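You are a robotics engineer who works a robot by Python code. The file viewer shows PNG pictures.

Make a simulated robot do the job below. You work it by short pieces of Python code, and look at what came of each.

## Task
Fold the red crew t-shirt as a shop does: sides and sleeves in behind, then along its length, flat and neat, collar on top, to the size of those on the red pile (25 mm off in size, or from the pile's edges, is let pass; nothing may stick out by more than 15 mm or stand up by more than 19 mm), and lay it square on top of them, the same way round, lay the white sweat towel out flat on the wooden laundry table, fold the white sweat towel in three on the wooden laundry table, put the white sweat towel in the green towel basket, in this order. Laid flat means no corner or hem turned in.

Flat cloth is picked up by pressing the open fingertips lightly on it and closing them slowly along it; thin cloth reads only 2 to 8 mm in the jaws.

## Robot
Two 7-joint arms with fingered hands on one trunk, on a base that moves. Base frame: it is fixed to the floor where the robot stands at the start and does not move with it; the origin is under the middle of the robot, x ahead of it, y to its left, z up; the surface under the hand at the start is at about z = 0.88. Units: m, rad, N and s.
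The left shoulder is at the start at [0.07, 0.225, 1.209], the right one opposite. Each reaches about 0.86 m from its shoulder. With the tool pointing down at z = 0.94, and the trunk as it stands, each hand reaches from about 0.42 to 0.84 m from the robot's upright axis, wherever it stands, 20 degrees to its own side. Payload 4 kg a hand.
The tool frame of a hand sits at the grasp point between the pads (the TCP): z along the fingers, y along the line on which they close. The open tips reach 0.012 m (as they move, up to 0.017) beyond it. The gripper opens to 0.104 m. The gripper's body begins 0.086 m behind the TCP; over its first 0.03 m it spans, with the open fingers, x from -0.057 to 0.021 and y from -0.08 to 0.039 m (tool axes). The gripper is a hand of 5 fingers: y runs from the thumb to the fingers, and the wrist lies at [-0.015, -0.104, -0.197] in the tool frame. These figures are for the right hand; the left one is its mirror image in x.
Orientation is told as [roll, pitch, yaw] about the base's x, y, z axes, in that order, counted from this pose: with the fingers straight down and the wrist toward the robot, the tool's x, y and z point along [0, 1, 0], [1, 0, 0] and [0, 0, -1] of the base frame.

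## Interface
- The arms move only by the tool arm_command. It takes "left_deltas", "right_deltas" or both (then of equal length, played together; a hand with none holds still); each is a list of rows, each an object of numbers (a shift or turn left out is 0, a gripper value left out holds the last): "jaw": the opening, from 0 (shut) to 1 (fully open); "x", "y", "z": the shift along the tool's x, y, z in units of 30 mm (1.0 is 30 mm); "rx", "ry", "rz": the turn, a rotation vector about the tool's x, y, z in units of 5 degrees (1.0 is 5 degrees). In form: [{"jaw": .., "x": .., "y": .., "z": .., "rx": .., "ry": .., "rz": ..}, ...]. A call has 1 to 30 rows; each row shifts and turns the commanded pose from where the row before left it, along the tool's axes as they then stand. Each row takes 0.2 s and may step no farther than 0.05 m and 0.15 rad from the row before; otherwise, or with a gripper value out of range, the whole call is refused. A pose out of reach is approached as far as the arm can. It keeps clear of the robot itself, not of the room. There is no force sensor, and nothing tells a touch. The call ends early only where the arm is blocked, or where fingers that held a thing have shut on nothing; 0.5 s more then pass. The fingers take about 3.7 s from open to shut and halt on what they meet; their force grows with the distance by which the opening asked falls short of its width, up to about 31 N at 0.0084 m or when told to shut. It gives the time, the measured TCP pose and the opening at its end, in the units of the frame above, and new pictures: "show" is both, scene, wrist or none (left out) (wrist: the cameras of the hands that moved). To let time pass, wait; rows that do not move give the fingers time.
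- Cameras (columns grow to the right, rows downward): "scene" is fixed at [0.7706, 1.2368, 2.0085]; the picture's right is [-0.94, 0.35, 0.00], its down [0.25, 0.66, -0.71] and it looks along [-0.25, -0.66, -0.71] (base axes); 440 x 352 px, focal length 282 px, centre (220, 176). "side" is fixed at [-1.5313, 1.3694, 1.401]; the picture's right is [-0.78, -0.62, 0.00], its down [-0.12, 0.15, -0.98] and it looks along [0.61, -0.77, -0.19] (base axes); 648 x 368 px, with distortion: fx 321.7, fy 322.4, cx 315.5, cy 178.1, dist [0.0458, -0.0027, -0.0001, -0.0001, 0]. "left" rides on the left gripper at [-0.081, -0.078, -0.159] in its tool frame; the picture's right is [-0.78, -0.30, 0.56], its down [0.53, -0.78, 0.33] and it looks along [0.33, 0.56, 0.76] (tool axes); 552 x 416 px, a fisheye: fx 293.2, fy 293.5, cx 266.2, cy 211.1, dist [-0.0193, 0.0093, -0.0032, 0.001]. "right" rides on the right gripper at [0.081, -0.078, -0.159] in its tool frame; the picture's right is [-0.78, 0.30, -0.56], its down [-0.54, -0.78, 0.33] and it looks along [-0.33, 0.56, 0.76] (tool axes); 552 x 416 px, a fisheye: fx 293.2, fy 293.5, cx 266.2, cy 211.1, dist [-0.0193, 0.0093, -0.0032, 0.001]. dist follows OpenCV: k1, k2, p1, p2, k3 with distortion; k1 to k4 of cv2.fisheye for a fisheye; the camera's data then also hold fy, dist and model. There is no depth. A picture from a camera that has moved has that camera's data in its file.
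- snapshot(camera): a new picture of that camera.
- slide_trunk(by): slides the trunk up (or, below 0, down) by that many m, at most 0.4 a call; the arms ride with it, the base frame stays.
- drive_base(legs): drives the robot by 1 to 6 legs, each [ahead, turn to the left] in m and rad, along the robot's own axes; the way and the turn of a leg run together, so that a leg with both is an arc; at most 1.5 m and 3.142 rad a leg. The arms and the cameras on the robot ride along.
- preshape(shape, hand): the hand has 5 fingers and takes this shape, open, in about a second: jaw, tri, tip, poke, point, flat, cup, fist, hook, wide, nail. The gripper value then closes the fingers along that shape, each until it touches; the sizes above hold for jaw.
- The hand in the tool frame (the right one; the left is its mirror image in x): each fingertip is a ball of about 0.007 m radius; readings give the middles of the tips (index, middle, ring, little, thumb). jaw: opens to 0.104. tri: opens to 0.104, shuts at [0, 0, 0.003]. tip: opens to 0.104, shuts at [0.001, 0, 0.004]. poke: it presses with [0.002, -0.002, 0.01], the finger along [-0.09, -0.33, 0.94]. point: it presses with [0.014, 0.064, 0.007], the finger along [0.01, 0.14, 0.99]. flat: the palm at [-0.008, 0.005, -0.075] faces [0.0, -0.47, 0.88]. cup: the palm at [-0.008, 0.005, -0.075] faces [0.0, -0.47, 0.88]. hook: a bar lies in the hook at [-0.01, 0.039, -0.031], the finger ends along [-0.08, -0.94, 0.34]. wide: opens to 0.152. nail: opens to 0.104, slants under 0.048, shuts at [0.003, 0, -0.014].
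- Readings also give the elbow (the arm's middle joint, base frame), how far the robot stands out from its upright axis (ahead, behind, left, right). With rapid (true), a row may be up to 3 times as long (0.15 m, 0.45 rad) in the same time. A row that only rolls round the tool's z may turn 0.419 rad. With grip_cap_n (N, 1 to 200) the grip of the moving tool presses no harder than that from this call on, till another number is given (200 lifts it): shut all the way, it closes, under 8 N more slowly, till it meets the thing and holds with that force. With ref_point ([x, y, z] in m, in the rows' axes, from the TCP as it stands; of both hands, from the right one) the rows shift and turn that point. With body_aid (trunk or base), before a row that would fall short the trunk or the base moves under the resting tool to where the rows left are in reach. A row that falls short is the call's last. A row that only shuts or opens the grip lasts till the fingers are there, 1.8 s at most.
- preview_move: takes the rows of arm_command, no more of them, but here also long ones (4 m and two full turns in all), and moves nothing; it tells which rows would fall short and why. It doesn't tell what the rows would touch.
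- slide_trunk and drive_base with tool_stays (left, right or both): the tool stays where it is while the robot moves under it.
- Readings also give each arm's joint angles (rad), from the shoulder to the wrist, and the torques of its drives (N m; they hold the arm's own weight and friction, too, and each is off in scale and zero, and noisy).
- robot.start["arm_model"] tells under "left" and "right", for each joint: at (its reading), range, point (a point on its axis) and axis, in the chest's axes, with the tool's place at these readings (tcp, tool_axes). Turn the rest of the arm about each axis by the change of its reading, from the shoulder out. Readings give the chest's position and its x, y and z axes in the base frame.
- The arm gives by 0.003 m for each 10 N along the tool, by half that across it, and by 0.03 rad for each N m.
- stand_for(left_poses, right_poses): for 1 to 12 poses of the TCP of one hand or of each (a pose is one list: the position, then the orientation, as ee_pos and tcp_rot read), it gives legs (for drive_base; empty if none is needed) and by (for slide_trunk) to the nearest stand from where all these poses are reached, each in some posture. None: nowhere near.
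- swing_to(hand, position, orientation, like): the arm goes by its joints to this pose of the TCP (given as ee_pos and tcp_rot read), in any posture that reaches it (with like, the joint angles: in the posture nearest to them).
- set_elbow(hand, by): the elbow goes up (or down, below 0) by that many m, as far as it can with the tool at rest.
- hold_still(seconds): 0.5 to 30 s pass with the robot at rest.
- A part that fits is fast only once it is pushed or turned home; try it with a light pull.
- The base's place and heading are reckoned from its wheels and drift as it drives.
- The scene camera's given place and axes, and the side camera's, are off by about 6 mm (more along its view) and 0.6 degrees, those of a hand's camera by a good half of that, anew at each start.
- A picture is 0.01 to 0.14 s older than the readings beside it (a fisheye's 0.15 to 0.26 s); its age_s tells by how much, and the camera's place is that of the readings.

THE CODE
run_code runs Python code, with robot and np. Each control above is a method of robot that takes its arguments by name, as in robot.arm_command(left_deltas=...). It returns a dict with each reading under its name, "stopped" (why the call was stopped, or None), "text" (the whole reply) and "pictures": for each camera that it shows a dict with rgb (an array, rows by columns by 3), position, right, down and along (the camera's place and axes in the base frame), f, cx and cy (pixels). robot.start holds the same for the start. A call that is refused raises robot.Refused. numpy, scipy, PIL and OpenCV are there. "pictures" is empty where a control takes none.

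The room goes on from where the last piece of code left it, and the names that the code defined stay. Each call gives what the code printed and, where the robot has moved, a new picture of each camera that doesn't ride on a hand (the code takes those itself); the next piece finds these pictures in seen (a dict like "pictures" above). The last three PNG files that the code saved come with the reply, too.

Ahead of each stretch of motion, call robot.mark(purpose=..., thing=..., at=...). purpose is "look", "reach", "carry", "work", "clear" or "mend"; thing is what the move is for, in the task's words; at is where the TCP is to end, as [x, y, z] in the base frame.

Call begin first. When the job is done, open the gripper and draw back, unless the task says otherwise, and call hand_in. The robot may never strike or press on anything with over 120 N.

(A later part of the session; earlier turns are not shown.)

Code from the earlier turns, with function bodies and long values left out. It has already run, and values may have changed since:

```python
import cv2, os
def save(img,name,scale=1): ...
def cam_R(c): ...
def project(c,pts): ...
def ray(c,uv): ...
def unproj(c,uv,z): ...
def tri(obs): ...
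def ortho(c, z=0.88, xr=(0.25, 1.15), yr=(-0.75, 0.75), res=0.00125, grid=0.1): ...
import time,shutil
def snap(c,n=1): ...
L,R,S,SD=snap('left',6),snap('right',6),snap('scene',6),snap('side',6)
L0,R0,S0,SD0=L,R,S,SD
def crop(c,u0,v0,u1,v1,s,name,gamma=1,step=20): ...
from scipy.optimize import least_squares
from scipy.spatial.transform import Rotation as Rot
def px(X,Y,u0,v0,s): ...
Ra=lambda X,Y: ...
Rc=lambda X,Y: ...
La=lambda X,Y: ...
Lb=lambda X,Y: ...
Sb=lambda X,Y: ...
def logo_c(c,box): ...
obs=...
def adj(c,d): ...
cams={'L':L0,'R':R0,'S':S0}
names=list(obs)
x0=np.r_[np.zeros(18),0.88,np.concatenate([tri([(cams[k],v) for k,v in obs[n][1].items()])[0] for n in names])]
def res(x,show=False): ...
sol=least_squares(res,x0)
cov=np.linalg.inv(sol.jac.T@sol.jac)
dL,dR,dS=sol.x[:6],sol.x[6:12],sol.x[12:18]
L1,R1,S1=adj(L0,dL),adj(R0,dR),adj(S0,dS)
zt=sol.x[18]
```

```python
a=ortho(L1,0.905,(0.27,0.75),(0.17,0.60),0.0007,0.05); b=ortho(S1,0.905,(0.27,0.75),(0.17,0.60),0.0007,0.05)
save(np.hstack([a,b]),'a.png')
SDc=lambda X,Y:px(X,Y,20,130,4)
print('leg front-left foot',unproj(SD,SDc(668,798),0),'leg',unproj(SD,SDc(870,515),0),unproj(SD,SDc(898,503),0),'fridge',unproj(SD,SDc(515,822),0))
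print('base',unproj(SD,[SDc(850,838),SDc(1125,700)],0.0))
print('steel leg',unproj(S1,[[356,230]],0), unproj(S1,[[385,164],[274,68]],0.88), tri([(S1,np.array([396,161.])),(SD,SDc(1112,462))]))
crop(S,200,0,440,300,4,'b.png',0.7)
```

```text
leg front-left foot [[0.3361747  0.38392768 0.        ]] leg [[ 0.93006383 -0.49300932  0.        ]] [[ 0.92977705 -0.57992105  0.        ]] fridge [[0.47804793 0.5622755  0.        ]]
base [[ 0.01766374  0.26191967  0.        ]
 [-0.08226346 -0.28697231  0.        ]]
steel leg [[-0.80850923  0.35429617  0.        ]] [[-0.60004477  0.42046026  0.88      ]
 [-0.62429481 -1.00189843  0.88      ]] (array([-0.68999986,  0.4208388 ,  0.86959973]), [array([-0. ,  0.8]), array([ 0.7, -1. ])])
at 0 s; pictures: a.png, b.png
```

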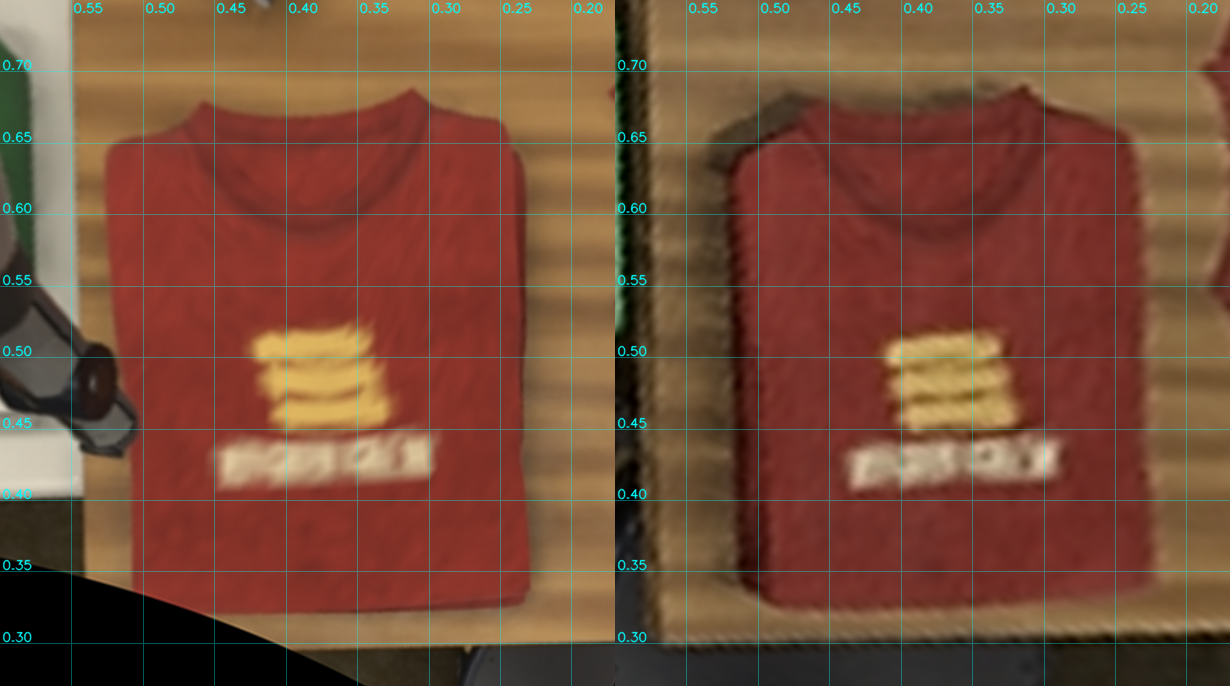

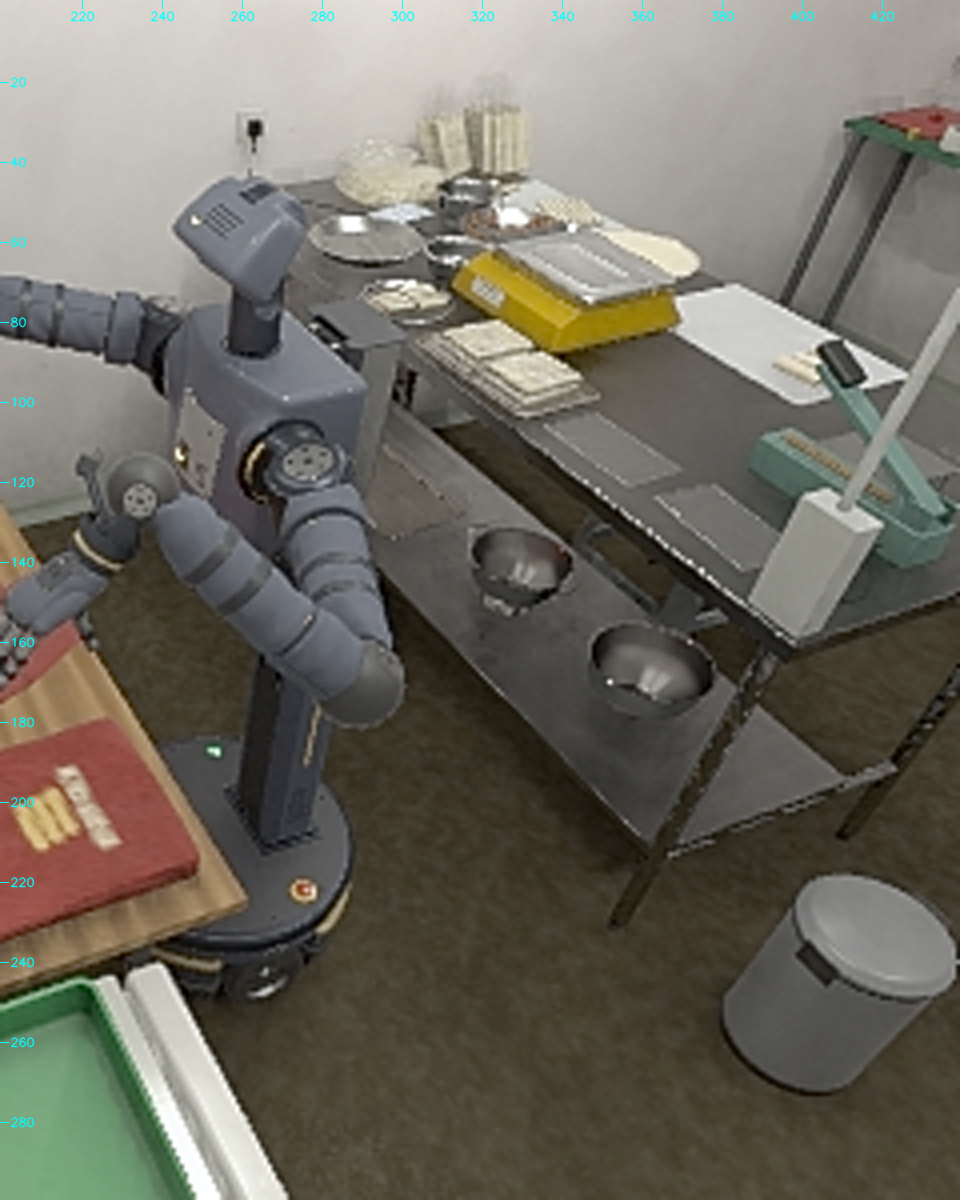

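```python
R0m=np.array([[0,1,0],[1,0,0],[0,0,-1.]]).T
def Rrpy(r,p,y): return Rot.from_euler('xyz',[r,p,y]).as_matrix()@R0m
def rpy_of(Rm): return Rot.from_matrix(Rm@R0m.T).as_euler('xyz')
D=np.deg2rad
def Rd(yaw=0,pitch=0,roll=0): return Rrpy(D(roll),D(pitch),D(yaw))
AM=robot.start['arm_model']
def fk(h,q,full=False):
    m=AM[h]; Rm=np.eye(3); t=np.zeros(3); pts=[]; ax=[]
    for i in range(7):
        a=np.array(m['axis'][i]); a=a/np.linalg.norm(a); p=np.array(m['point'][i])
        pts.append(Rm@p+t); ax.append(Rm@a)
        Q=Rot.from_rotvec(a*(q[i]-m['at'][i])).as_matrix()
        t=t+Rm@(p-Q@p); Rm=Rm@Q
    T=Rm@np.array(m['tcp'])+t; Rt=Rm@np.array(m['tool_axes']).T
    return (T,Rt,np.array(pts),np.array(ax)) if full else (T,Rt)
def ik(h,p,Rm,base,q0,it=80):
    # base=(x,y,heading,chest z)
    B=Rot.from_euler('z',base[2]).as_matrix(); pc=B.T@(np.array(p)-[base[0],base[1],base[3]]); Rc_=B.T@Rm
    rg=np.array(AM[h]['range']); lo,hi=rg[:,0]+0.05,rg[:,1]-0.05; q=np.clip(np.array(q0,float),lo,hi); mid=(lo+hi)/2
    for k in range(it):
        T,Rt,pts,ax=fk(h,q,True)
        e=np.r_[pc-T,0.3*Rot.from_matrix(Rc_@Rt.T).as_rotvec()]
        J=np.vstack([np.cross(ax,T-pts).T,0.3*ax.T])
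        Ji=J.T@np.linalg.inv(J@J.T+1e-3*np.eye(6))
        g=-((q-mid)/(hi-lo)*2)**5*0.3
        dq=Ji@e+((np.eye(7)-Ji@J)@g if k<it-15 else 0)
        n=np.abs(dq).max(); q=np.clip(q+dq*min(1,0.3/max(n,1e-9)),lo,hi)
    T,Rt,pts,ax=fk(h,q,True)
    err=np.linalg.norm(np.r_[pc-T,0.3*Rot.from_matrix(Rc_@Rt.T).as_rotvec()])
    return q,err,(pts@B.T+[base[0],base[1],base[3]])
st=robot.start
def pose6(p,Rm): return [float(v) for v in list(p)+list(rpy_of(Rm))]
Lp=[pose6([0.765,0.10,0.892],Rd()),pose6([0.49,0.095,0.892],Rd()),pose6([0.51,0.10,1.14],Rd()),pose6([0.73,0.10,1.13],Rd())]
Rp=[pose6([0.775,-0.50,0.892],Rd()),pose6([0.50,-0.51,0.892],Rd()),pose6([0.52,-0.50,1.14],Rd()),pose6([0.74,-0.5,1.13],Rd())]
r=robot.stand_for(left_poses=Lp,right_poses=Rp); print(r['text'])
for base in [(0,0,0,1.209),(0,0,0,1.1),(0.08,0,0,1.209),(0,0,-0.26,1.209),(0.08,-0.025,-0.3,1.209),(0.06,-0.2,0,1.209)]:
    print(base)
    for h,ps in (('left',Lp),('right',Rp)):
        for p in ps:
            q,e,pts=ik(h,p[:3],Rrpy(*p[3:]),base,st[h+'_joint angles']); print('  ',h,p[:3],round(e,4),np.round(q,2),np.round(pts[3],2))
```

```text
legs: [[0.0, -0.464], [0.1677, 0.0], [0.0, 0.726]]
by: 0.0
(0, 0, 0, 1.209)
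   left [0.765, 0.1, 0.892] 0.0 [ 1.23  0.14 -1.16  0.72  0.72 -1.    0.63] [0.38 0.25 1.11]
   left [0.49, 0.095, 0.892] 0.0 [ 1.12  0.66 -1.47  2.09  0.54 -1.48  1.43] [0.32 0.41 1.09]
   left [0.51, 0.1, 1.14] 0.0 [ 1.98  0.67 -1.63  2.02  1.32 -1.47  1.37] [0.32 0.41 1.32]
   left [0.73, 0.1, 1.13] 0.0 [ 1.69  0.29 -1.38  1.02  1.12 -1.33  0.73] [0.39 0.3  1.25]
   right [0.775, -0.5, 0.892] 0.1991 [ 1.33  0.55 -1.25  0.22 -1.54  0.75 -2.95] [ 0.35 -0.38  1.15]
   right [0.5, -0.51, 0.892] 0.0 [ 0.92  1.51 -1.26  1.67 -1.82  0.61 -2.87] [ 0.1  -0.55  1.19]
   right [0.52, -0.5, 1.14] 0.002 [ 1.62  1.44 -1.23  1.63 -1.66  1.33 -2.95] [ 0.13 -0.55  1.22]
   right [0.74, -0.5, 1.13] 0.1539 [ 1.75  0.63 -1.43  0.33 -1.57  1.15 -2.95] [ 0.34 -0.4   1.26]
(0, 0, 0, 1.1)
   left [0.765, 0.1, 0.892] 0.0 [ 1.42  0.2  -1.22  0.84  0.87 -1.17  0.65] [0.39 0.27 1.06]
   left [0.49, 0.095, 0.892] 0.0 [ 1.6   0.68 -1.64  2.16  0.91 -1.47  1.54] [0.34 0.42 1.11]
   left [0.51, 0.1, 1.14] 0.0 [ 2.2   0.61 -1.59  1.82  1.55 -1.55  1.21] [0.3  0.4  1.27]
   left [0.73, 0.1, 1.13] 0.0 [ 1.89  0.17 -1.37  0.75  1.25 -1.43  0.57] [0.38 0.26 1.21]
   right [0.775, -0.5, 0.892] 0.1814 [ 1.52  0.56 -1.33  0.23 -1.55  0.92 -2.95] [ 0.36 -0.38  1.09]
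   right [0.5, -0.51, 0.892] 0.0 [ 1.01  1.58 -1.05  1.74 -1.7   0.9  -2.93] [ 0.09 -0.56  1.1 ]
   right [0.52, -0.5, 1.14] 0.0163 [ 2.05  1.29 -1.41  1.43 -1.62  1.56 -2.95] [ 0.17 -0.54  1.15]
   right [0.74, -0.5, 1.13] 0.1681 [ 1.94  0.54 -1.46  0.2  -1.58  1.27 -2.95] [ 0.34 -0.38  1.21]
(0.08, 0, 0, 1.209)
   left [0.765, 0.1, 0.892] 0.0 [ 1.14  0.38 -1.23  1.29  0.65 -1.19  0.92] [0.44 0.33 1.08]
   left [0.49, 0.095, 0.892] 0.0 [ 1.11  0.69 -1.58  2.34  0.46 -1.63  1.61] [0.39 0.42 1.09]
   left [0.51, 0.1, 1.14] 0.0 [ 2.11  0.71 -1.65  2.27  1.41 -1.51  1.57] [0.38 0.42 1.34]
   left [0.73, 0.1, 1.13] 0.0 [ 1.78  0.49 -1.52  1.47  1.2  -1.38  1.01] [0.44 0.36 1.27]
   right [0.775, -0.5, 0.892] 0.0934 [ 1.29  0.88 -1.44  0.8  -1.57  0.74 -2.95] [ 0.37 -0.47  1.15]
   right [0.5, -0.51, 0.892] 0.0 [-0.17  1.96 -0.61  1.9  -2.14  0.12 -2.25] [ 0.19 -0.54  1.32]
   right [0.52, -0.5, 1.14] 0.0 [ 1.18  1.71 -0.82  1.87 -1.53  1.27 -2.94] [ 0.13 -0.55  1.23]
   right [0.74, -0.5, 1.13] 0.0552 [ 1.78  1.02 -1.52  1.03 -1.6   1.18 -2.95] [ 0.33 -0.5   1.25]
(0, 0, -0.26, 1.209)
   left [0.765, 0.1, 0.892] 0.0 [ 1.09  0.62 -1.08  1.17  0.69 -1.12  0.81] [0.41 0.3  1.09]
   left [0.49, 0.095, 0.892] 0.0 [ 0.95  1.01 -1.34  2.29  0.49 -1.52  1.53] [0.35 0.42 1.1 ]
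   left [0.51, 0.1, 1.14] 0.0 [ 2.04  1.03 -1.63  2.22  1.33 -1.61  1.42] [0.36 0.42 1.29]
   left [0.73, 0.1, 1.13] 0.0 [ 1.72  0.75 -1.45  1.37  1.14 -1.4   0.88] [0.42 0.34 1.25]
   right [0.775, -0.5, 0.892] 0.2083 [ 1.36  0.2  -1.35  0.15 -1.5   0.69 -2.95] [ 0.31 -0.36  1.15]
   right [0.5, -0.51, 0.892] 0.0 [ 1.4   1.09 -1.7   1.49 -1.79  0.65 -2.89] [ 0.1  -0.55  1.18]
   right [0.52, -0.5, 1.14] 0.0054 [ 1.77  1.02 -1.47  1.43 -1.61  1.22 -2.95] [ 0.12 -0.54  1.25]
   right [0.74, -0.5, 1.13] 0.181 [ 1.72  0.22 -1.38  0.13 -1.53  1.06 -2.95] [ 0.31 -0.37  1.26]
(0.08, -0.025, -0.3, 1.209)
   left [0.765, 0.1, 0.892] 0.0 [ 0.98  0.92 -1.12  1.64  0.68 -1.2   1.05] [0.46 0.35 1.1 ]
   left [0.49, 0.095, 0.892] 0.0569 [ 0.67  1.16 -1.23  2.46  0.33 -1.63  1.63] [0.39 0.42 1.1 ]
   left [0.51, 0.1, 1.14] 0.0195 [ 2.15  1.2  -1.58  2.46  1.47 -1.73  1.55] [0.41 0.42 1.28]
   left [0.73, 0.1, 1.13] 0.0 [ 1.8   1.02 -1.5   1.79  1.18 -1.48  1.05] [0.47 0.37 1.25]
   right [0.775, -0.5, 0.892] 0.1601 [ 1.36  0.25 -1.39  0.31 -1.55  0.76 -2.95] [ 0.37 -0.41  1.14]
   right [0.5, -0.51, 0.892] 0.0 [ 1.34  1.25 -1.66  1.8  -1.99  0.68 -2.7 ] [ 0.1  -0.59  1.18]
   right [0.52, -0.5, 1.14] 0.0 [ 1.76  1.17 -1.41  1.76 -1.63  1.27 -2.83] [ 0.13 -0.59  1.24]
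   right [0.74, -0.5, 1.13] 0.0872 [ 1.73  0.43 -1.46  0.64 -1.57  1.14 -2.95] [ 0.33 -0.47  1.26]
(0.06, -0.2, 0, 1.209)
   left [0.765, 0.1, 0.892] 0.0 [ 1.05  0.68 -1.01  1.2   0.85 -1.02  0.47] [0.37 0.22 1.09]
   left [0.49, 0.095, 0.892] 0.0 [ 0.57  1.35 -0.96  2.31  0.6  -1.08  1.11] [0.19 0.34 1.14]
   left [0.51, 0.1, 1.14] 0.0 [ 1.74  1.34 -1.27  2.23  1.38 -1.5   0.88] [0.22 0.34 1.23]
   left [0.73, 0.1, 1.13] 0.0 [ 1.65  0.83 -1.33  1.39  1.23 -1.33  0.55] [0.37 0.26 1.23]
   right [0.775, -0.5, 0.892] 0.0 [ 1.46  0.7  -1.77  1.14 -1.93  0.73 -2.48] [ 0.39 -0.62  1.17]
   right [0.5, -0.51, 0.892] 0.0 [ 0.83  1.39 -1.23  2.27 -2.51  1.   -2.02] [ 0.19 -0.75  1.16]
   right [0.52, -0.5, 1.14] 0.0 [ 1.84  1.32 -1.4   2.2  -1.76  1.47 -2.26] [ 0.23 -0.74  1.24]
   right [0.74, -0.5, 1.13] 0.0 [ 1.84  0.82 -1.63  1.34 -1.76  1.19 -2.58] [ 0.36 -0.65  1.27]
at 0 s; pictures: scene, side
```

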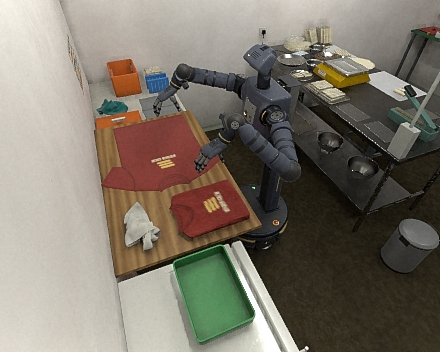

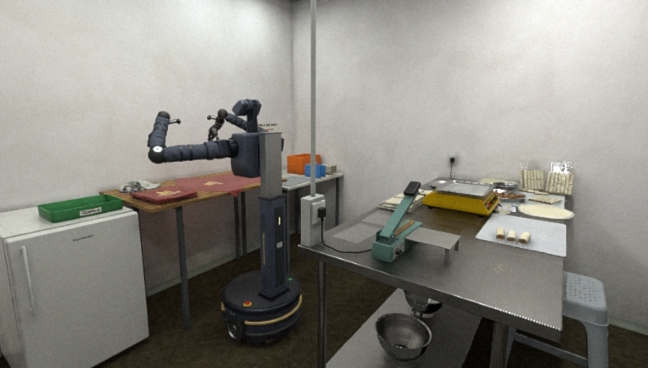

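```python
def rodr(a,t):
    K=np.array([[0,-a[2],a[1]],[a[2],0,-a[0]],[-a[1],a[0],0]]); return np.eye(3)+np.sin(t)*K+(1-np.cos(t))*K@K
AX={h:[np.array(a)/np.linalg.norm(a) for a in AM[h]['axis']] for h in AM}; PT={h:[np.array(a) for a in AM[h]['point']] for h in AM}
def fk(h,q,full=False):
    m=AM[h]; Rm=np.eye(3); t=np.zeros(3); pts=[]; ax=[]
    for i in range(7):
        a=AX[h][i]; p=PT[h][i]; pts.append(Rm@p+t); ax.append(Rm@a)
        Q=rodr(a,q[i]-m['at'][i]); t=t+Rm@(p-Q@p); Rm=Rm@Q
    T=Rm@np.array(m['tcp'])+t; Rt=Rm@np.array(m['tool_axes']).T
    return (T,Rt,np.array(pts),np.array(ax)) if full else (T,Rt)
qL0=np.array(st['left_joint angles']); qR0=np.array(st['right_joint angles'])
def chain(h,poses,base,q0,verbose=True):
    q=q0; out=[]
    for p,Rm in poses:
        q,e,pts=ik(h,p,Rm,base,q,60); out.append((q,e,pts))
        if verbose: print('  ',h[0],np.round(p,2),'ok ' if e<0.003 else 'NO %.2f'%e,np.round(q,2),'elb',np.round(pts[3],2))
    return out
for nm,yl,yr,bases in [('both-90',-90,-90,[(0.06,-0.2,0,1.25),(0.06,0.0,0,1.25),(0.06,0.1,-0.4,1.25)]),('both+90',90,90,[(0.06,-0.2,0.5,1.25),(0.0,-0.2,0.9,1.25)])]:
    for b in bases:
        print(nm,b)
        chain('left',[([0.52,-0.2,0.9],Rd(yl/2)),([0.52,-0.2,0.892],Rd(yl)),([0.52,0.1,1.28],Rd(yl))],b,qL0)
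        chain('right',[([0.74,-0.2,0.9],Rd(yr/2)),([0.74,-0.2,0.892],Rd(yr)),([0.74,0.1,1.28],Rd(yr))],b,qR0 if yr<0 else [1.75,0.43,-1.17,1.67,1.16,-1.79,1.1])
for b in [(0,0.38,0,1.4),(0,0.5,-0.5,1.4),(0.0,0.2,0,1.4)]:
    print('lay -180',b)
    chain('left',[([0.6,0.4,1.28],Rd(-90)),([0.7,0.5,1.28],Rd(-180,25)),([0.35,0.48,0.93],Rd(-180,30))],b,qL0)
    chain('right',[([0.6,0.1,1.28],Rd(-90)),([0.7,0.27,1.28],Rd(-180,25)),([0.35,0.26,0.93],Rd(-180,30))],b,qR0)
```

```text
both-90 (0.06, -0.2, 0, 1.25)
   l [ 0.52 -0.2   0.9 ] ok  [ 0.87  0.54 -1.27  1.97  0.66 -1.15  0.56] elb [0.36 0.18 1.07]
   l [ 0.52 -0.2   0.89] ok  [ 0.96  0.52 -1.26  1.7   1.37 -1.05 -0.56] elb [0.38 0.17 1.08]
   l [0.52 0.1  1.28] ok  [ 1.87  1.07 -1.28  1.49  2.27 -1.77 -0.87] elb [0.29 0.31 1.31]
   r [ 0.74 -0.2   0.9 ] ok  [ 1.4  -0.18 -1.89  0.66 -2.11  1.36 -1.33] elb [ 0.44 -0.35  1.19]
   r [ 0.74 -0.2   0.89] NO 0.08 [ 1.3  -0.35 -1.84  0.08 -2.    1.58 -1.05] elb [ 0.42 -0.29  1.16]
   r [0.74 0.1  1.28] NO 0.37 [ 2.   -0.35 -1.7   0.08 -1.65  1.96 -0.81] elb [ 0.41 -0.29  1.37]
both-90 (0.06, 0.0, 0, 1.25)
   l [ 0.52 -0.2   0.9 ] ok  [ 1.03 -0.04 -1.46  1.5   0.59 -1.16  0.78] elb [0.41 0.19 1.08]
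   l [ 0.52 -0.2   0.89] ok  [ 1.06 -0.04 -1.39  1.26  1.26 -0.98 -0.4 ] elb [0.42 0.19 1.09]
   l [0.52 0.1  1.28] ok  [ 1.77  0.7  -1.13  1.64  2.1  -1.54 -0.44] elb [0.39 0.42 1.31]
   r [ 0.74 -0.2   0.9 ] ok  [ 1.47  0.38 -1.91  1.18 -2.19  1.28 -1.32] elb [ 0.44 -0.33  1.21]
   r [ 0.74 -0.2   0.89] ok  [ 1.38  0.02 -1.88  0.5  -1.95  1.59 -1.01] elb [ 0.45 -0.21  1.18]
   r [0.74 0.1  1.28] NO 0.12 [ 2.01 -0.35 -1.81  0.38 -1.64  1.96 -0.97] elb [ 0.41 -0.09  1.38]
both-90 (0.06, 0.1, -0.4, 1.25)
   l [ 0.52 -0.2   0.9 ] ok  [ 1.05  0.14 -1.4   1.53  0.52 -1.26  1.01] elb [0.49 0.19 1.09]
   l [ 0.52 -0.2   0.89] ok  [ 1.05  0.2  -1.32  1.37  1.1  -0.95 -0.09] elb [0.49 0.21 1.09]
   l [0.52 0.1  1.28] ok  [ 1.82  1.01 -1.12  1.91  2.05 -1.49 -0.11] elb [0.48 0.46 1.31]
   r [ 0.74 -0.2   0.9 ] ok  [ 1.35 -0.22 -1.83  0.34 -2.07  1.   -1.91] elb [ 0.36 -0.17  1.18]
   r [ 0.74 -0.2   0.89] NO 0.06 [ 1.35 -0.32 -1.87  0.26 -2.07  1.38 -1.25] elb [ 0.36 -0.14  1.18]
   r [0.74 0.1  1.28] NO 0.34 [ 2.03 -0.35 -1.73  0.08 -1.7   1.95 -1.23] elb [ 0.34 -0.12  1.38]
both+90 (0.06, -0.2, 0.5, 1.25)
   l [ 0.52 -0.2   0.9 ] NO 0.04 [ 1.08 -0.35 -1.65  1.29  0.51 -1.82  1.94] elb [0.31 0.04 1.11]
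   l [ 0.52 -0.2   0.89] NO 0.18 [ 1.15 -0.35 -1.72  0.89  0.9  -1.96  2.58] elb [0.32 0.05 1.12]
   l [0.52 0.1  1.28] ok  [ 2.33  0.04 -1.97  1.25  1.83 -1.86  2.03] elb [0.23 0.14 1.47]
   r [ 0.74 -0.2   0.9 ] ok  [ 0.94  1.04 -1.16  1.58  1.08 -0.8   0.3 ] elb [ 0.5  -0.53  1.15]
   r [ 0.74 -0.2   0.89] ok  [ 0.87  0.85 -0.86  1.19  1.65 -1.14 -1.02] elb [ 0.5  -0.49  1.11]
   r [0.74 0.1  1.28] NO 0.03 [ 1.9  -0.07 -0.93  0.08  1.48 -1.47 -0.86] elb [ 0.48 -0.18  1.37]
both+90 (0.0, -0.2, 0.9, 1.25)
   l [ 0.52 -0.2   0.9 ] NO 0.34 [ 0.77 -0.35 -1.57  1.01  0.13 -1.73  1.51] elb [0.1  0.08 1.03]
   l [ 0.52 -0.2   0.89] NO 0.44 [ 0.74 -0.35 -1.53  0.75  0.16 -1.96  2.14] elb [0.1  0.07 1.03]
   l [0.52 0.1  1.28] NO 0.22 [ 2.09 -0.35 -1.58  0.33  1.36 -1.87  1.55] elb [0.13 0.12 1.4 ]
   r [ 0.74 -0.2   0.9 ] ok  [ 0.73  1.59 -1.23  1.57  1.46 -0.43  0.19] elb [ 0.49 -0.48  1.25]
   r [ 0.74 -0.2   0.89] ok  [ 0.23  1.32 -0.4   1.15  2.03 -1.04 -1.24] elb [ 0.49 -0.45  1.17]
   r [0.74 0.1  1.28] NO 0.00 [ 1.92  0.44 -0.94  0.13  1.36 -1.6  -0.91] elb [ 0.49 -0.14  1.37]
lay -180 (0, 0.38, 0, 1.4)
   l [0.6  0.4  1.28] ok  [ 1.5   0.33 -1.16  1.15  1.8  -1.42 -0.77] elb [0.39 0.69 1.39]
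   l [0.7  0.5  1.28] NO 0.02 [ 1.73 -0.12 -1.47  0.12  1.57 -1.91 -2.88] elb [0.39 0.54 1.45]
   l [0.35 0.48 0.93] ok  [ 0.94  0.56 -1.69  1.95  1.01 -1.38 -1.68] elb [0.3  0.76 1.23]
   r [0.6  0.1  1.28] ok  [ 2.04  0.48 -2.11  1.36 -1.58  1.81 -0.87] elb [0.34 0.02 1.53]
   r [0.7  0.27 1.28] NO 0.02 [ 1.74 -0.14 -1.66  0.12 -1.38  1.89  0.27] elb [0.39 0.22 1.45]
   r [0.35 0.26 0.93] ok  [ 0.99  0.62 -1.76  1.97 -2.11  1.33  1.46] elb [ 0.3  -0.02  1.24]
lay -180 (0, 0.5, -0.5, 1.4)
   l [0.6  0.4  1.28] ok  [ 1.41  0.86 -1.1   1.58  1.71 -1.32 -0.39] elb [0.48 0.77 1.37]
   l [0.7  0.5  1.28] ok  [ 1.81  0.66 -1.7   1.01  1.88 -1.83 -2.27] elb [0.49 0.7  1.46]
   l [0.35 0.48 0.93] ok  [ 0.81  0.73 -1.6   2.07  0.92 -1.35 -1.24] elb [0.43 0.75 1.22]
   r [0.6  0.1  1.28] ok  [ 1.74 -0.27 -1.83  0.27 -1.88  1.65 -1.59] elb [0.28 0.21 1.45]
   r [0.7  0.27 1.28] NO 0.10 [ 1.73 -0.32 -1.56  0.38 -1.47  1.72  0.23] elb [0.28 0.23 1.45]
   r [0.35 0.26 0.93] ok  [ 1.13  0.35 -1.81  1.67 -1.94  1.32  0.92] elb [0.16 0.05 1.26]
lay -180 (0.0, 0.2, 0, 1.4)
   l [0.6  0.4  1.28] ok  [ 1.5   0.67 -1.17  1.17  1.95 -1.56 -1.03] elb [0.34 0.62 1.39]
   l [0.7  0.5  1.28] NO 0.05 [ 1.73  0.19 -1.57  0.21  1.57 -1.92 -2.95] elb [0.39 0.47 1.45]
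   l [0.35 0.48 0.93] ok  [ 0.8   1.08 -1.54  2.04  1.04 -1.24 -2.1 ] elb [0.19 0.71 1.28]
   r [0.6  0.1  1.28] ok  [ 2.    0.03 -2.1   1.08 -1.36  1.87 -0.72] elb [ 0.37 -0.02  1.53]
   r [0.7  0.27 1.28] NO 0.07 [ 1.74 -0.35 -1.65  0.08 -1.32  1.8   0.46] elb [0.37 0.11 1.45]
   r [0.35 0.26 0.93] NO 0.21 [ 0.9  -0.35 -1.59  0.08 -1.78  1.37  0.47] elb [0.31 0.11 1.21]
at 0 s; pictures: none, as the robot has not moved
```

```python
HS=('left','right')
cmd={}; last={}
def sync(r,hs=HS):
    for h in hs: cmd[h]=(np.array(r[h+'_ee_pos'],float),Rrpy(*r[h+'_tcp_rot']))
def rep(r,full=False):
    global last
    last=r
    print('t',r['time'],'stopped',r['stopped'],'base',r['robot x, y, heading'],'chest z',r['chest position'][2])
    for h in HS:
        p=np.array(r[h+'_ee_pos']); Rm=Rrpy(*r[h+'_tcp_rot'])
        e=(p-cmd[h][0])*1000; a=Rot.from_matrix(Rm@cmd[h][1].T).as_rotvec()
        print(' ',h[0],p,np.round(np.rad2deg(r[h+'_tcp_rot']),1),'w',r[h+'_width'],'err mm',np.round(e,1),'deg',np.round(np.rad2deg(a),1))
        if full:
            print('     q',r[h+'_joint angles'],'tq',r[h+'_joint torques']); print('     tips',r[h+'_fingertips'])
b=(0.078,-0.175,0,1.209)
chain('left',[([0.765,0.10,0.892],Rd()),([0.51,0.10,1.14],Rd()),([0.75,0.10,0.9],Rd(0,20)),([0.49,0.095,0.892],Rd()),([0.73,0.1,1.13],Rd()),([0.51,0.095,0.9],Rd(0,-20))],b,qL0)
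chain('right',[([0.775,-0.5,0.892],Rd()),([0.52,-0.5,1.14],Rd()),([0.76,-0.5,0.9],Rd(0,20)),([0.50,-0.51,0.892],Rd()),([0.74,-0.5,1.13],Rd()),([0.52,-0.51,0.9],Rd(0,-20))],b,qR0)
robot.mark(purpose='reach',thing='red crew t-shirt',at=[0.64,-0.24,1.21])
r=robot.drive_base(legs=[[0,-1.15],[0.192,0],[0,1.15]])
sync(r); rep(r,True)
L2,R2=snap('left',4),snap('right',4)
save(np.vstack([ortho(L2,0.882,(0.25,1.05),(-0.65,0.6),0.0014),ortho(R2,0.882,(0.25,1.05),(-0.65,0.6),0.0014)]),'a.png')
```

```text
l [0.76 0.1  0.89] ok  [ 1.03  0.69 -1.03  1.32  0.8  -1.06  0.58] elb [0.38 0.25 1.08]
   l [0.51 0.1  1.14] ok  [ 1.77  1.31 -1.28  2.31  1.39 -1.54  0.99] elb [0.25 0.36 1.24]
   l [0.75 0.1  0.9 ] ok  [ 1.31  0.58 -1.33  0.99  1.22 -1.25  0.41] elb [0.43 0.21 1.14]
   l [0.49 0.1  0.89] ok  [ 0.77  1.33 -1.21  2.39  0.53 -1.14  1.24] elb [0.22 0.37 1.15]
   l [0.73 0.1  1.13] ok  [ 1.66  0.84 -1.34  1.5   1.22 -1.35  0.65] elb [0.38 0.28 1.24]
   l [0.51 0.1  0.9 ] ok  [ 0.56  1.37 -1.22  2.43 -0.1  -1.05  1.55] elb [0.2  0.37 1.14]
   r [ 0.78 -0.5   0.89] ok  [ 1.45  0.79 -1.76  1.22 -1.95  0.73 -2.49] elb [ 0.39 -0.62  1.18]
   r [ 0.52 -0.5   1.14] ok  [ 1.79  1.42 -1.33  2.23 -1.73  1.47 -2.33] elb [ 0.21 -0.72  1.23]
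   r [ 0.76 -0.5   0.9 ] ok  [ 1.44  0.61 -1.61  0.85 -1.66  1.13 -2.87] elb [ 0.43 -0.57  1.17]
   r [ 0.5  -0.51  0.89] ok  [ 0.86  1.51 -1.3   2.29 -2.5   0.89 -2.02] elb [ 0.18 -0.73  1.19]
   r [ 0.74 -0.5   1.13] ok  [ 1.83  0.9  -1.61  1.4  -1.76  1.2  -2.6 ] elb [ 0.36 -0.65  1.27]
   r [ 0.52 -0.51  0.9 ] NO 0.13 [ 0.66  1.55 -1.28  2.36 -2.81  0.81 -1.54] elb [ 0.17 -0.73  1.19]
t 7.5 stopped None base [0.0725, -0.1703, 0.002] chest z 1.2088
  l [0.5584 0.2026 1.1909] [-0.2  0.1  0.2] w 0.1037 err mm [0. 0. 0.] deg [0. 0. 0.]
     q [1.297, 1.25, -0.625, 1.948, 1.354, -1.71, 0.559] tq [8.73, 3.53, 6.52, -0.8, -0.5, 0.53, -0.05]
     tips [[-0.0062, 0.0584, 0.0036], [0.0111, 0.0589, 0.0038], [0.0274, 0.0606, 0.0], [0.0429, 0.0573, -0.0197], [0.0001, -0.0588, 0.002]]
  r [ 0.6367 -0.2378  1.2148] [0. 0. 0.] w 0.1037 err mm [0. 0. 0.] deg [0. 0. 0.]
     q [1.756, 0.429, -1.169, 1.667, -1.976, 1.791, -2.033] tq [16.55, -0.78, 7.87, -0.71, -0.66, -0.38, 0.03]
     tips [[0.0061, 0.0577, 0.0033], [-0.0113, 0.0592, 0.0042], [-0.0285, 0.0587, -0.0001], [-0.0433, 0.0569, -0.0189], [-0.0008, -0.0586, 0.0018]]
at 7 s; pictures: scene, side, a.png
```

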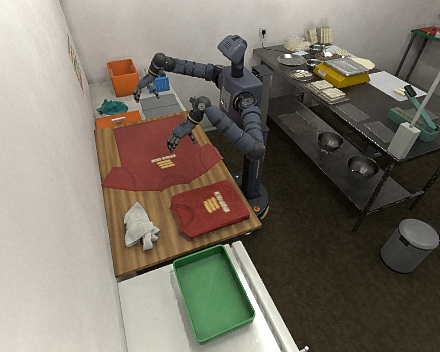

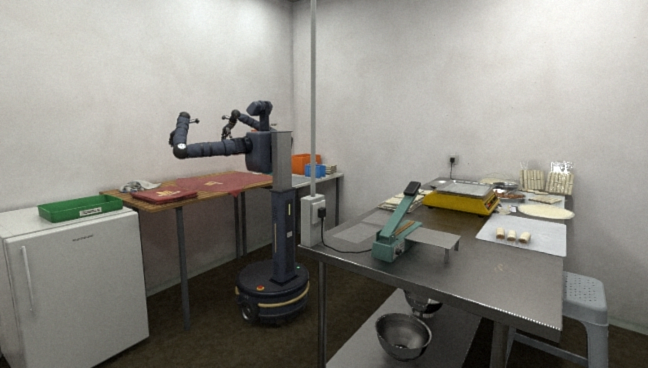

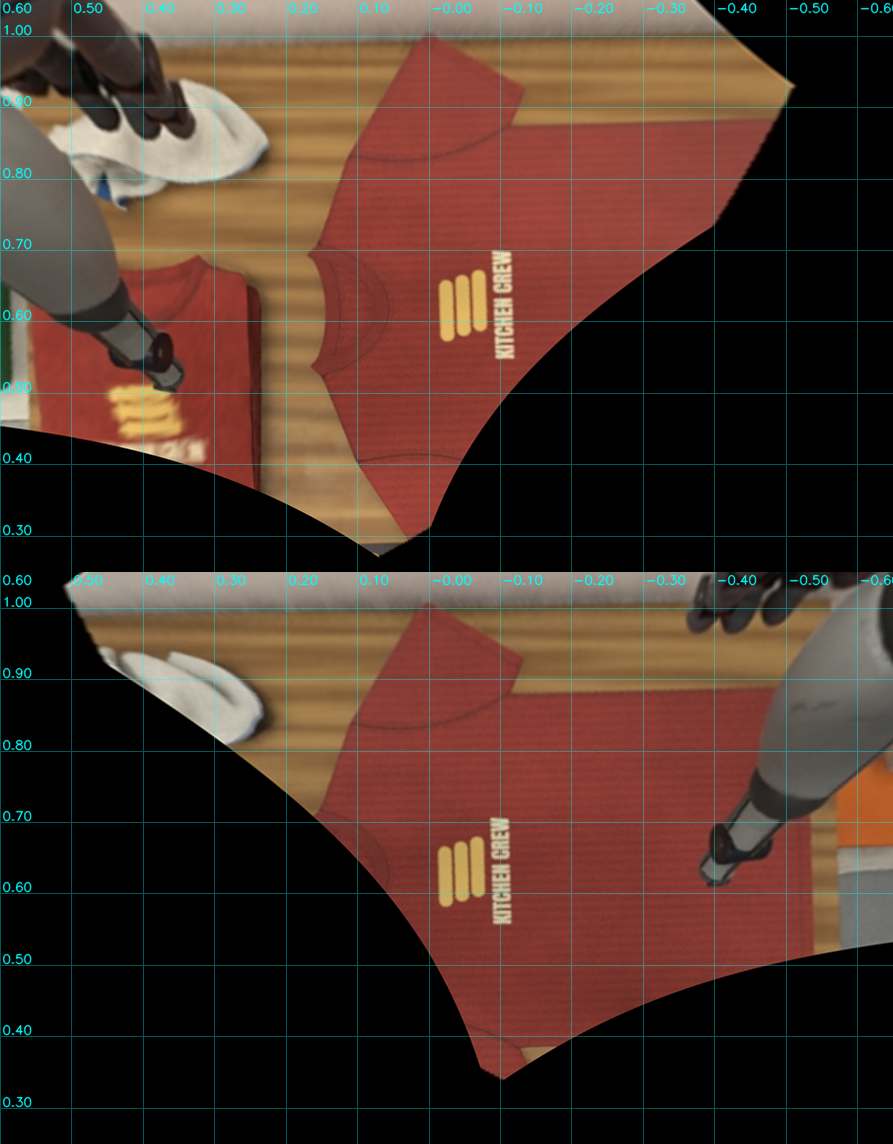

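```python
from scipy.spatial.transform import Slerp
from scipy.interpolate import PchipInterpolator
jawc={'left':1.0,'right':1.0}
def rows_for(h,poses,jaws=None):
    p,Rm=cmd[h]; rows=[]
    for i,(p2,R2_) in enumerate(poses):
        d=Rm.T@(np.array(p2)-p)/0.03; w=np.rad2deg(Rot.from_matrix(Rm.T@R2_).as_rotvec())/5
        row=dict(x=float(d[0]),y=float(d[1]),z=float(d[2]),rx=float(w[0]),ry=float(w[1]),rz=float(w[2]))
        if jaws is not None and jaws[i] is not None: row['jaw']=float(np.clip(jaws[i],0,1))
        rows.append(row); p,Rm=np.array(p2,float),R2_
    return rows
def plan(ways,v=0.035,w=0.11,n=None,ease=True):
    # ways: {hand:[(p,R,jaw|None),...]} equal length; smooth common timing
    hs=list(ways); K=len(ways[hs[0]]); P_={};Q_={};J_={}
    for h in hs:
        P_[h]=np.array([cmd[h][0]]+[np.array(a[0],float) for a in ways[h]])
        Q_[h]=Rot.from_matrix([cmd[h][1]]+[a[1] for a in ways[h]])
        js=[jawc[h]]
        for a in ways[h]: js.append(a[2] if len(a)>2 and a[2] is not None else js[-1])
        J_[h]=np.array(js)
    seg=np.array([max(max(np.linalg.norm(P_[h][k+1]-P_[h][k])/v,(Q_[h][k].inv()*Q_[h][k+1]).magnitude()/w,abs(J_[h][k+1]-J_[h][k])*18,1e-3) for h in hs) for k in range(K)])
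    s=np.r_[0,np.cumsum(seg)]
    if n is None: n=int(np.ceil(s[-1]+(2 if ease else 0)))
    wt=np.ones(n)
    if ease and n>=5: wt[0]=wt[-1]=0.35; wt[1]=wt[-2]=0.7
    elif ease and n>=3: wt[0]=wt[-1]=0.6
    t=np.minimum(np.cumsum(wt)/wt.sum()*s[-1],s[-1]); out={}
    for h in hs:
        ps=PchipInterpolator(s,P_[h])(t); Rs=Slerp(s,Q_[h])(t).as_matrix(); js=np.interp(t,s,J_[h])
        out[h]=(list(zip(ps,Rs)),list(js) if np.ptp(J_[h])>0 else None)
    return out
def play(pl,preview=False,full=False,quiet=False,**kw):
    n=len(next(iter(pl.values()))[0])
    if preview:
        idx=np.unique(np.linspace(0,n-1,min(n,30)).round().astype(int))
        r=robot.preview_move(**{h+'_deltas':rows_for(h,[pl[h][0][i] for i in idx]) for h in pl}); print(n,'rows:',r['text'][:900]); return r
    for a in range(0,n,30):
        args={h+'_deltas':rows_for(h,pl[h][0][a:a+30],None if pl[h][1] is None else pl[h][1][a:a+30]) for h in pl}
        r=robot.arm_command(**args,**kw)
        for h in pl:
            cmd[h]=(np.array(pl[h][0][a:a+30][-1][0]),pl[h][0][a:a+30][-1][1])
            if pl[h][1] is not None: jawc[h]=pl[h][1][a:a+30][-1]
        if r['stopped']:
            rep(r,True); print(r['text'][:700]); sync(r,list(pl)); return r
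    if not quiet: rep(r,full)
    return r
def go(ways,v=0.035,w=0.11,n=None,ease=True,**kw): return play(plan(ways,v,w,n,ease),**kw)
YW=1.35
pL=np.array([0.763,0.105,0.892]); pR=np.array([0.777,-0.505,0.892])
up=lambda z:np.array([0,0,z])
ways={'left':[(pL+up(0.05),Rd(YW),0.6)],'right':[(pR+up(0.05),Rd(YW),0.6)]}
go(ways,preview=True)
robot.mark(purpose='reach',thing='red crew t-shirt',at=[0.763,0.105,0.892])
r=go(ways,full=True)
L3,R3=snap('left',4),snap('right',4)
save(np.hstack([L3['rgb'],R3['rgb']]),'a.png',1.5)
save(np.hstack([ortho(L3,0.882,(0.6,1.02),(-0.15,0.25),0.0007,0.05),ortho(R3,0.882,(0.6,1.02),(-0.62,-0.22),0.0007,0.05)]),'b.png')
```

```text
14 rows: every row is in reach
left fingertips at the last pose, as now bent (base frame): [[0.821, 0.101, 0.939], [0.822, 0.118, 0.938], [0.823, 0.135, 0.942], [0.819, 0.15, 0.961], [0.704, 0.104, 0.94]]
right fingertips at the last pose, as now bent (base frame): [[0.835, -0.497, 0.94], [0.836, -0.514, 0.939], [0.837, -0.531, 0.943], [0.835, -0.546, 0.962], [0.718, -0.506, 0.941]]
t 10.8 stopped None base [0.0725, -0.1703, 0.002] chest z 1.2093
  l [0.7635 0.1051 0.9416] [0.1 0.  1.6] w 0.0612 err mm [ 0.5  0.1 -0.4] deg [0.1 0.  0.3]
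     q [1.065, 0.689, -0.944, 1.365, 0.789, -1.199, 0.572] tq [14.56, 4.81, 7.26, 3.42, -0.45, 0.66, 0.03]
     tips [[-0.0058, 0.0377, 0.0039], [0.0108, 0.038, 0.0038], [0.0269, 0.0394, 0.0001], [0.0428, 0.041, -0.0124], [0.0008, -0.0391, 0.0031]]
  r [ 0.7766 -0.505   0.9421] [-0.1  0.   1.1] w 0.0624 err mm [-0.4  0.   0.1] deg [-0.1 -0.  -0.3]
     q [1.271, 0.808, -1.274, 1.229, -2.058, 0.977, -2.69] tq [17.9, 2.37, 7.91, 1.64, -0.4, -0.55, 0.11]
     tips [[0.0058, 0.0379, 0.0045], [-0.0112, 0.0382, 0.0043], [-0.0266, 0.0389, 0.0002], [-0.0423, 0.0411, -0.0127], [0.0002, -0.0394, 0.0027]]
at 11 s; pictures: scene, side, a.png, b.png
```

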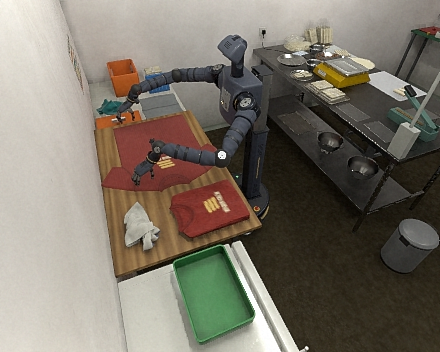

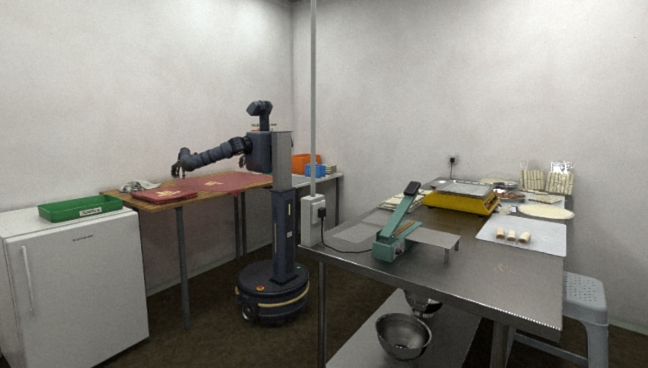

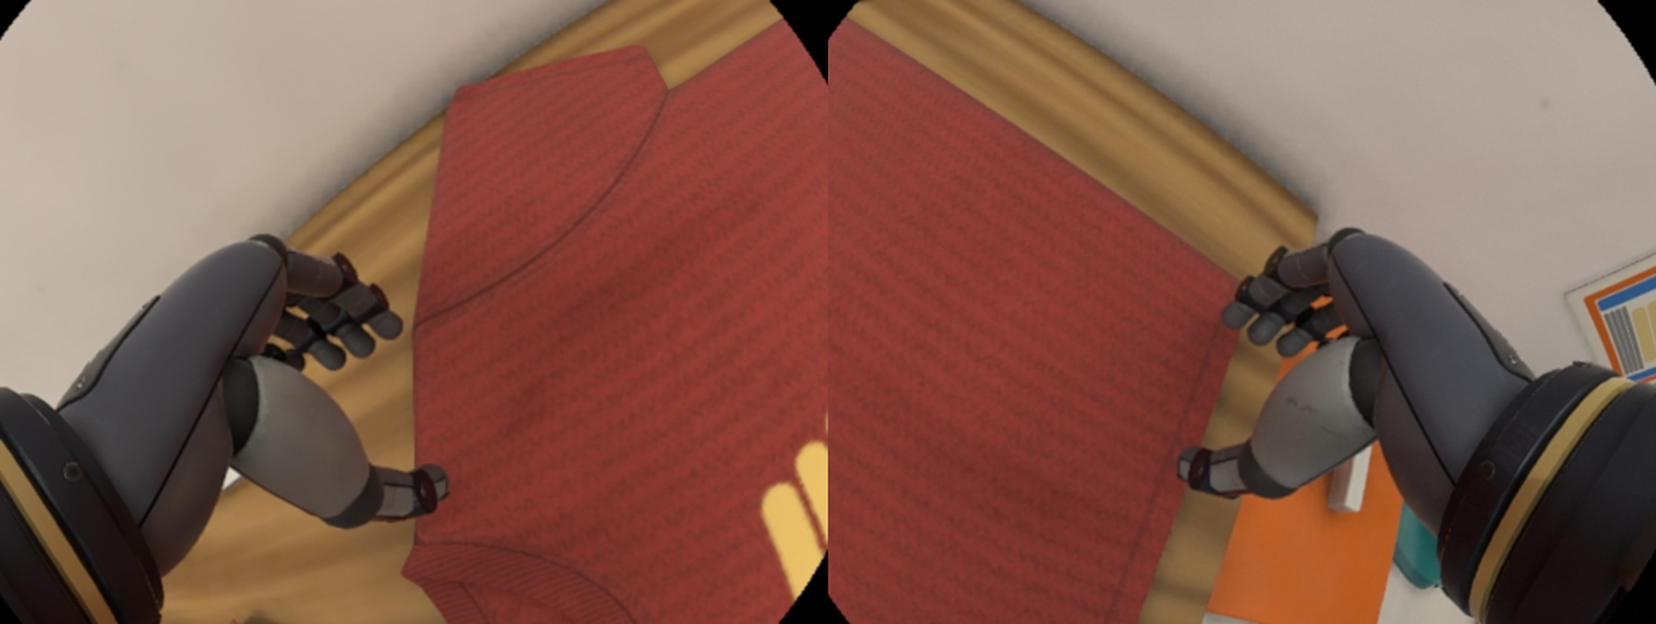

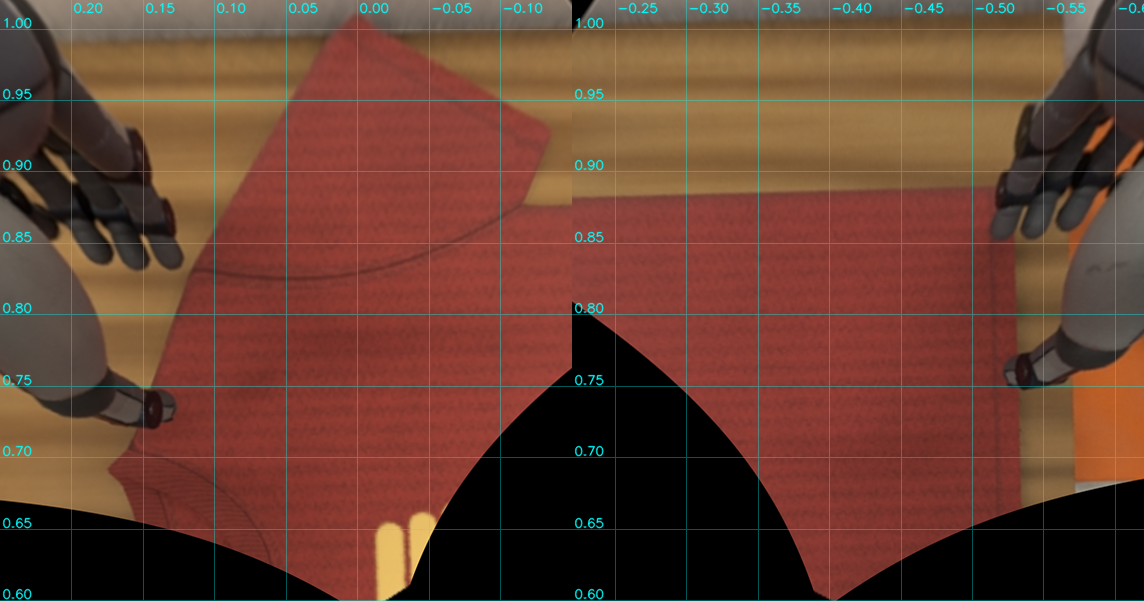

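```python
def adjm(c,d):
    # correction in the camera's own frame
    c=dict(c); C=cam_R(c).T; U,_,Vt=np.linalg.svd(C); C=U@Vt
    c['position']=np.array(c['position'])+C@d[:3]; C=C@Rot.from_rotvec(d[3:6]).as_matrix()
    c['right'],c['down'],c['along']=C.T; return c
def shiftcam(c,b,o=(0.07,-0.17)):
    c=dict(c); Q=Rot.from_euler('z',b[2]).as_matrix(); o=np.array([o[0],o[1],0])
    c['position']=Q@(np.array(c['position'])-o)+o+[b[0],b[1],0]
    for k in ['right','down','along']: c[k]=Q@np.array(c[k])
    return c
def patch(c,p,half,res=0.0007):
    g=np.arange(-half,half+1)*res; X,Y=np.meshgrid(p[0]+g,p[1]+g,indexing='ij')
    uv=project(c,np.stack([X,Y,np.full_like(X,p[2])],-1)).astype(np.float32)
    ok=(uv[...,0].min()>2)&(uv[...,1].min()>2)&(uv[...,0].max()<c['rgb'].shape[1]-3)&(uv[...,1].max()<c['rgb'].shape[0]-3)
    im=cv2.remap(c['rgb'],uv[...,0],uv[...,1],cv2.INTER_CUBIC).astype(np.float32)
    return cv2.GaussianBlur(im[...,1]/(im.sum(-1)+1),(0,0),2),ok
def match(ca,cb,p,half=28,sr=22,res=0.0007):
    a,oa=patch(ca,p,half,res); b,ob=patch(cb,p,half+sr,res)
    if not(oa and ob): return None
    m=cv2.matchTemplate(b,a,cv2.TM_CCOEFF_NORMED); i,j=np.unravel_index(m.argmax(),m.shape)
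    if m.max()<0.93 or i in(0,2*sr) or j in(0,2*sr): return None
    di=(m[i-1,j]-m[i+1,j])/(2*(m[i-1,j]-2*m[i,j]+m[i+1,j])); dj=(m[i,j-1]-m[i,j+1])/(2*(m[i,j-1]-2*m[i,j]+m[i,j+1]))
    return project(cb,np.array([p[0]+(i+di-sr)*res,p[1]+(j+dj-sr)*res,p[2]]))
V={'L0':(L0,'L',0),'R0':(R0,'R',0),'L2':(L2,'L',1),'R2':(R2,'R',1),'L3':(L3,'L',1),'R3':(R3,'R',1)}
lm={'cft':(0.697,0.162),'cnt':(0.546,0.158),'sbf':(0.925,-0.128),'apf':(0.882,-0.118),'lg1':(0.66,-0.022),'lg2':(0.675,-0.068),'lg3':(0.59,-0.024),'lg4':(0.70,-0.10),'lg5':(0.565,-0.105),'apn':(0.382,-0.13)}
OB={}
for n,xy in lm.items():
    p=np.array([*xy,0.882]); ref=R0 if n!='cft' else L2
    o={k:match(ref,V[k][0],p) for k in V}; o={k:v for k,v in o.items() if v is not None}
    print(n,list(o))
    if len(o)>1: OB[n]=o
nm2=list(OB)
def res2(x,show=False):
    d={'L':x[:6],'R':x[6:12]}; r=list(x[:3]/.002)+list(x[3:6]/.004)+list(x[6:9]/.002)+list(x[9:12]/.004)+list(x[12:15]/[.005,.005,.01])+[(x[15]-.881)/.005]
    cs={k:adjm(c,d[h]) for k,(c,h,s) in V.items()}
    cs={k:(shiftcam(c,x[12:15]) if V[k][2]==0 else c) for k,c in cs.items()}
    for j,n in enumerate(nm2):
        p=np.r_[x[16+2*j:18+2*j],x[15]]; es=[]
        for k,uv in OB[n].items():
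            e=project(cs[k],p)-uv; r+=list(e/0.6); es.append((k,list(np.round(e,1))))
        if show: print(n,np.round(p,4),np.abs([e[1] for e in es]).max())
    return np.array(r)
s2=least_squares(res2,np.r_[np.zeros(15),0.882,np.concatenate([lm[n] for n in nm2])]); res2(s2.x,True); print(np.round(s2.x[:16],4)); print(np.sqrt(np.diag(np.linalg.inv(s2.jac.T@s2.jac)))[:16].round(4))
ims=[]
for h,c,k in(('left',L3,0),('right',R3,6)):
    c=adjm(c,s2.x[k:k+6]); im=cv2.resize(c['rgb'],None,fx=4,fy=4,interpolation=cv2.INTER_CUBIC); im=(255*(im/255.)**0.7).astype(np.uint8)
    for t in last[h+'_fingertips']:
        w=np.array(last[h+'_ee_pos'])+Rrpy(*last[h+'_tcp_rot'])@np.array(t); u=project(c,w); rad=0.007/np.linalg.norm(w-c['position'])*293*4
        cv2.circle(im,tuple(((u+.5)*4).astype(int).tolist()),int(rad),(0,255,0),1)
    ims.append(im[700:1450,750:1350] if h=='left' else im[700:1450,850:1450])
save(np.hstack(ims),'a.png')
```

```text
cft ['L0', 'R0', 'L2']
cnt ['L0', 'R0', 'L2']
sbf ['L0', 'R0', 'L2', 'R2', 'L3']
apf ['L0', 'R0', 'L2', 'R2', 'L3']
lg1 ['L0', 'R0', 'L2', 'R2']
lg2 ['L0', 'R0', 'L2', 'R2']
lg3 ['L0', 'R0', 'L2', 'R2']
lg4 ['L0', 'R0', 'L2', 'R2']
lg5 ['R0', 'R2']
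apn []
cft [0.7003 0.162  0.8836] 0.4
cnt [0.5389 0.1619 0.8836] 0.5
sbf [ 0.9206 -0.1246  0.8836] 0.6
apf [ 0.8771 -0.1147  0.8836] 0.5
lg1 [ 0.6543 -0.019   0.8836] 0.1
lg2 [ 0.6693 -0.0651  0.8836] 0.2
lg3 [ 0.5839 -0.0213  0.8836] 0.3
lg4 [ 0.6945 -0.0972  0.8836] 0.2
lg5 [ 0.5594 -0.1025  0.8836] 0.1
[ 1.200e-03 -1.500e-03  4.700e-03  2.600e-03 -3.800e-03 -4.000e-04
  7.000e-04  1.400e-03 -4.400e-03  2.000e-04 -1.800e-03 -2.600e-03
 -2.100e-03  2.400e-03  4.000e-04  8.836e-01]
[0.0017 0.0017 0.0015 0.0024 0.0022 0.0026 0.0018 0.0017 0.0015 0.0029
 0.0033 0.0031 0.0009 0.002  0.0025 0.0033]
at 11 s; pictures: a.png
```

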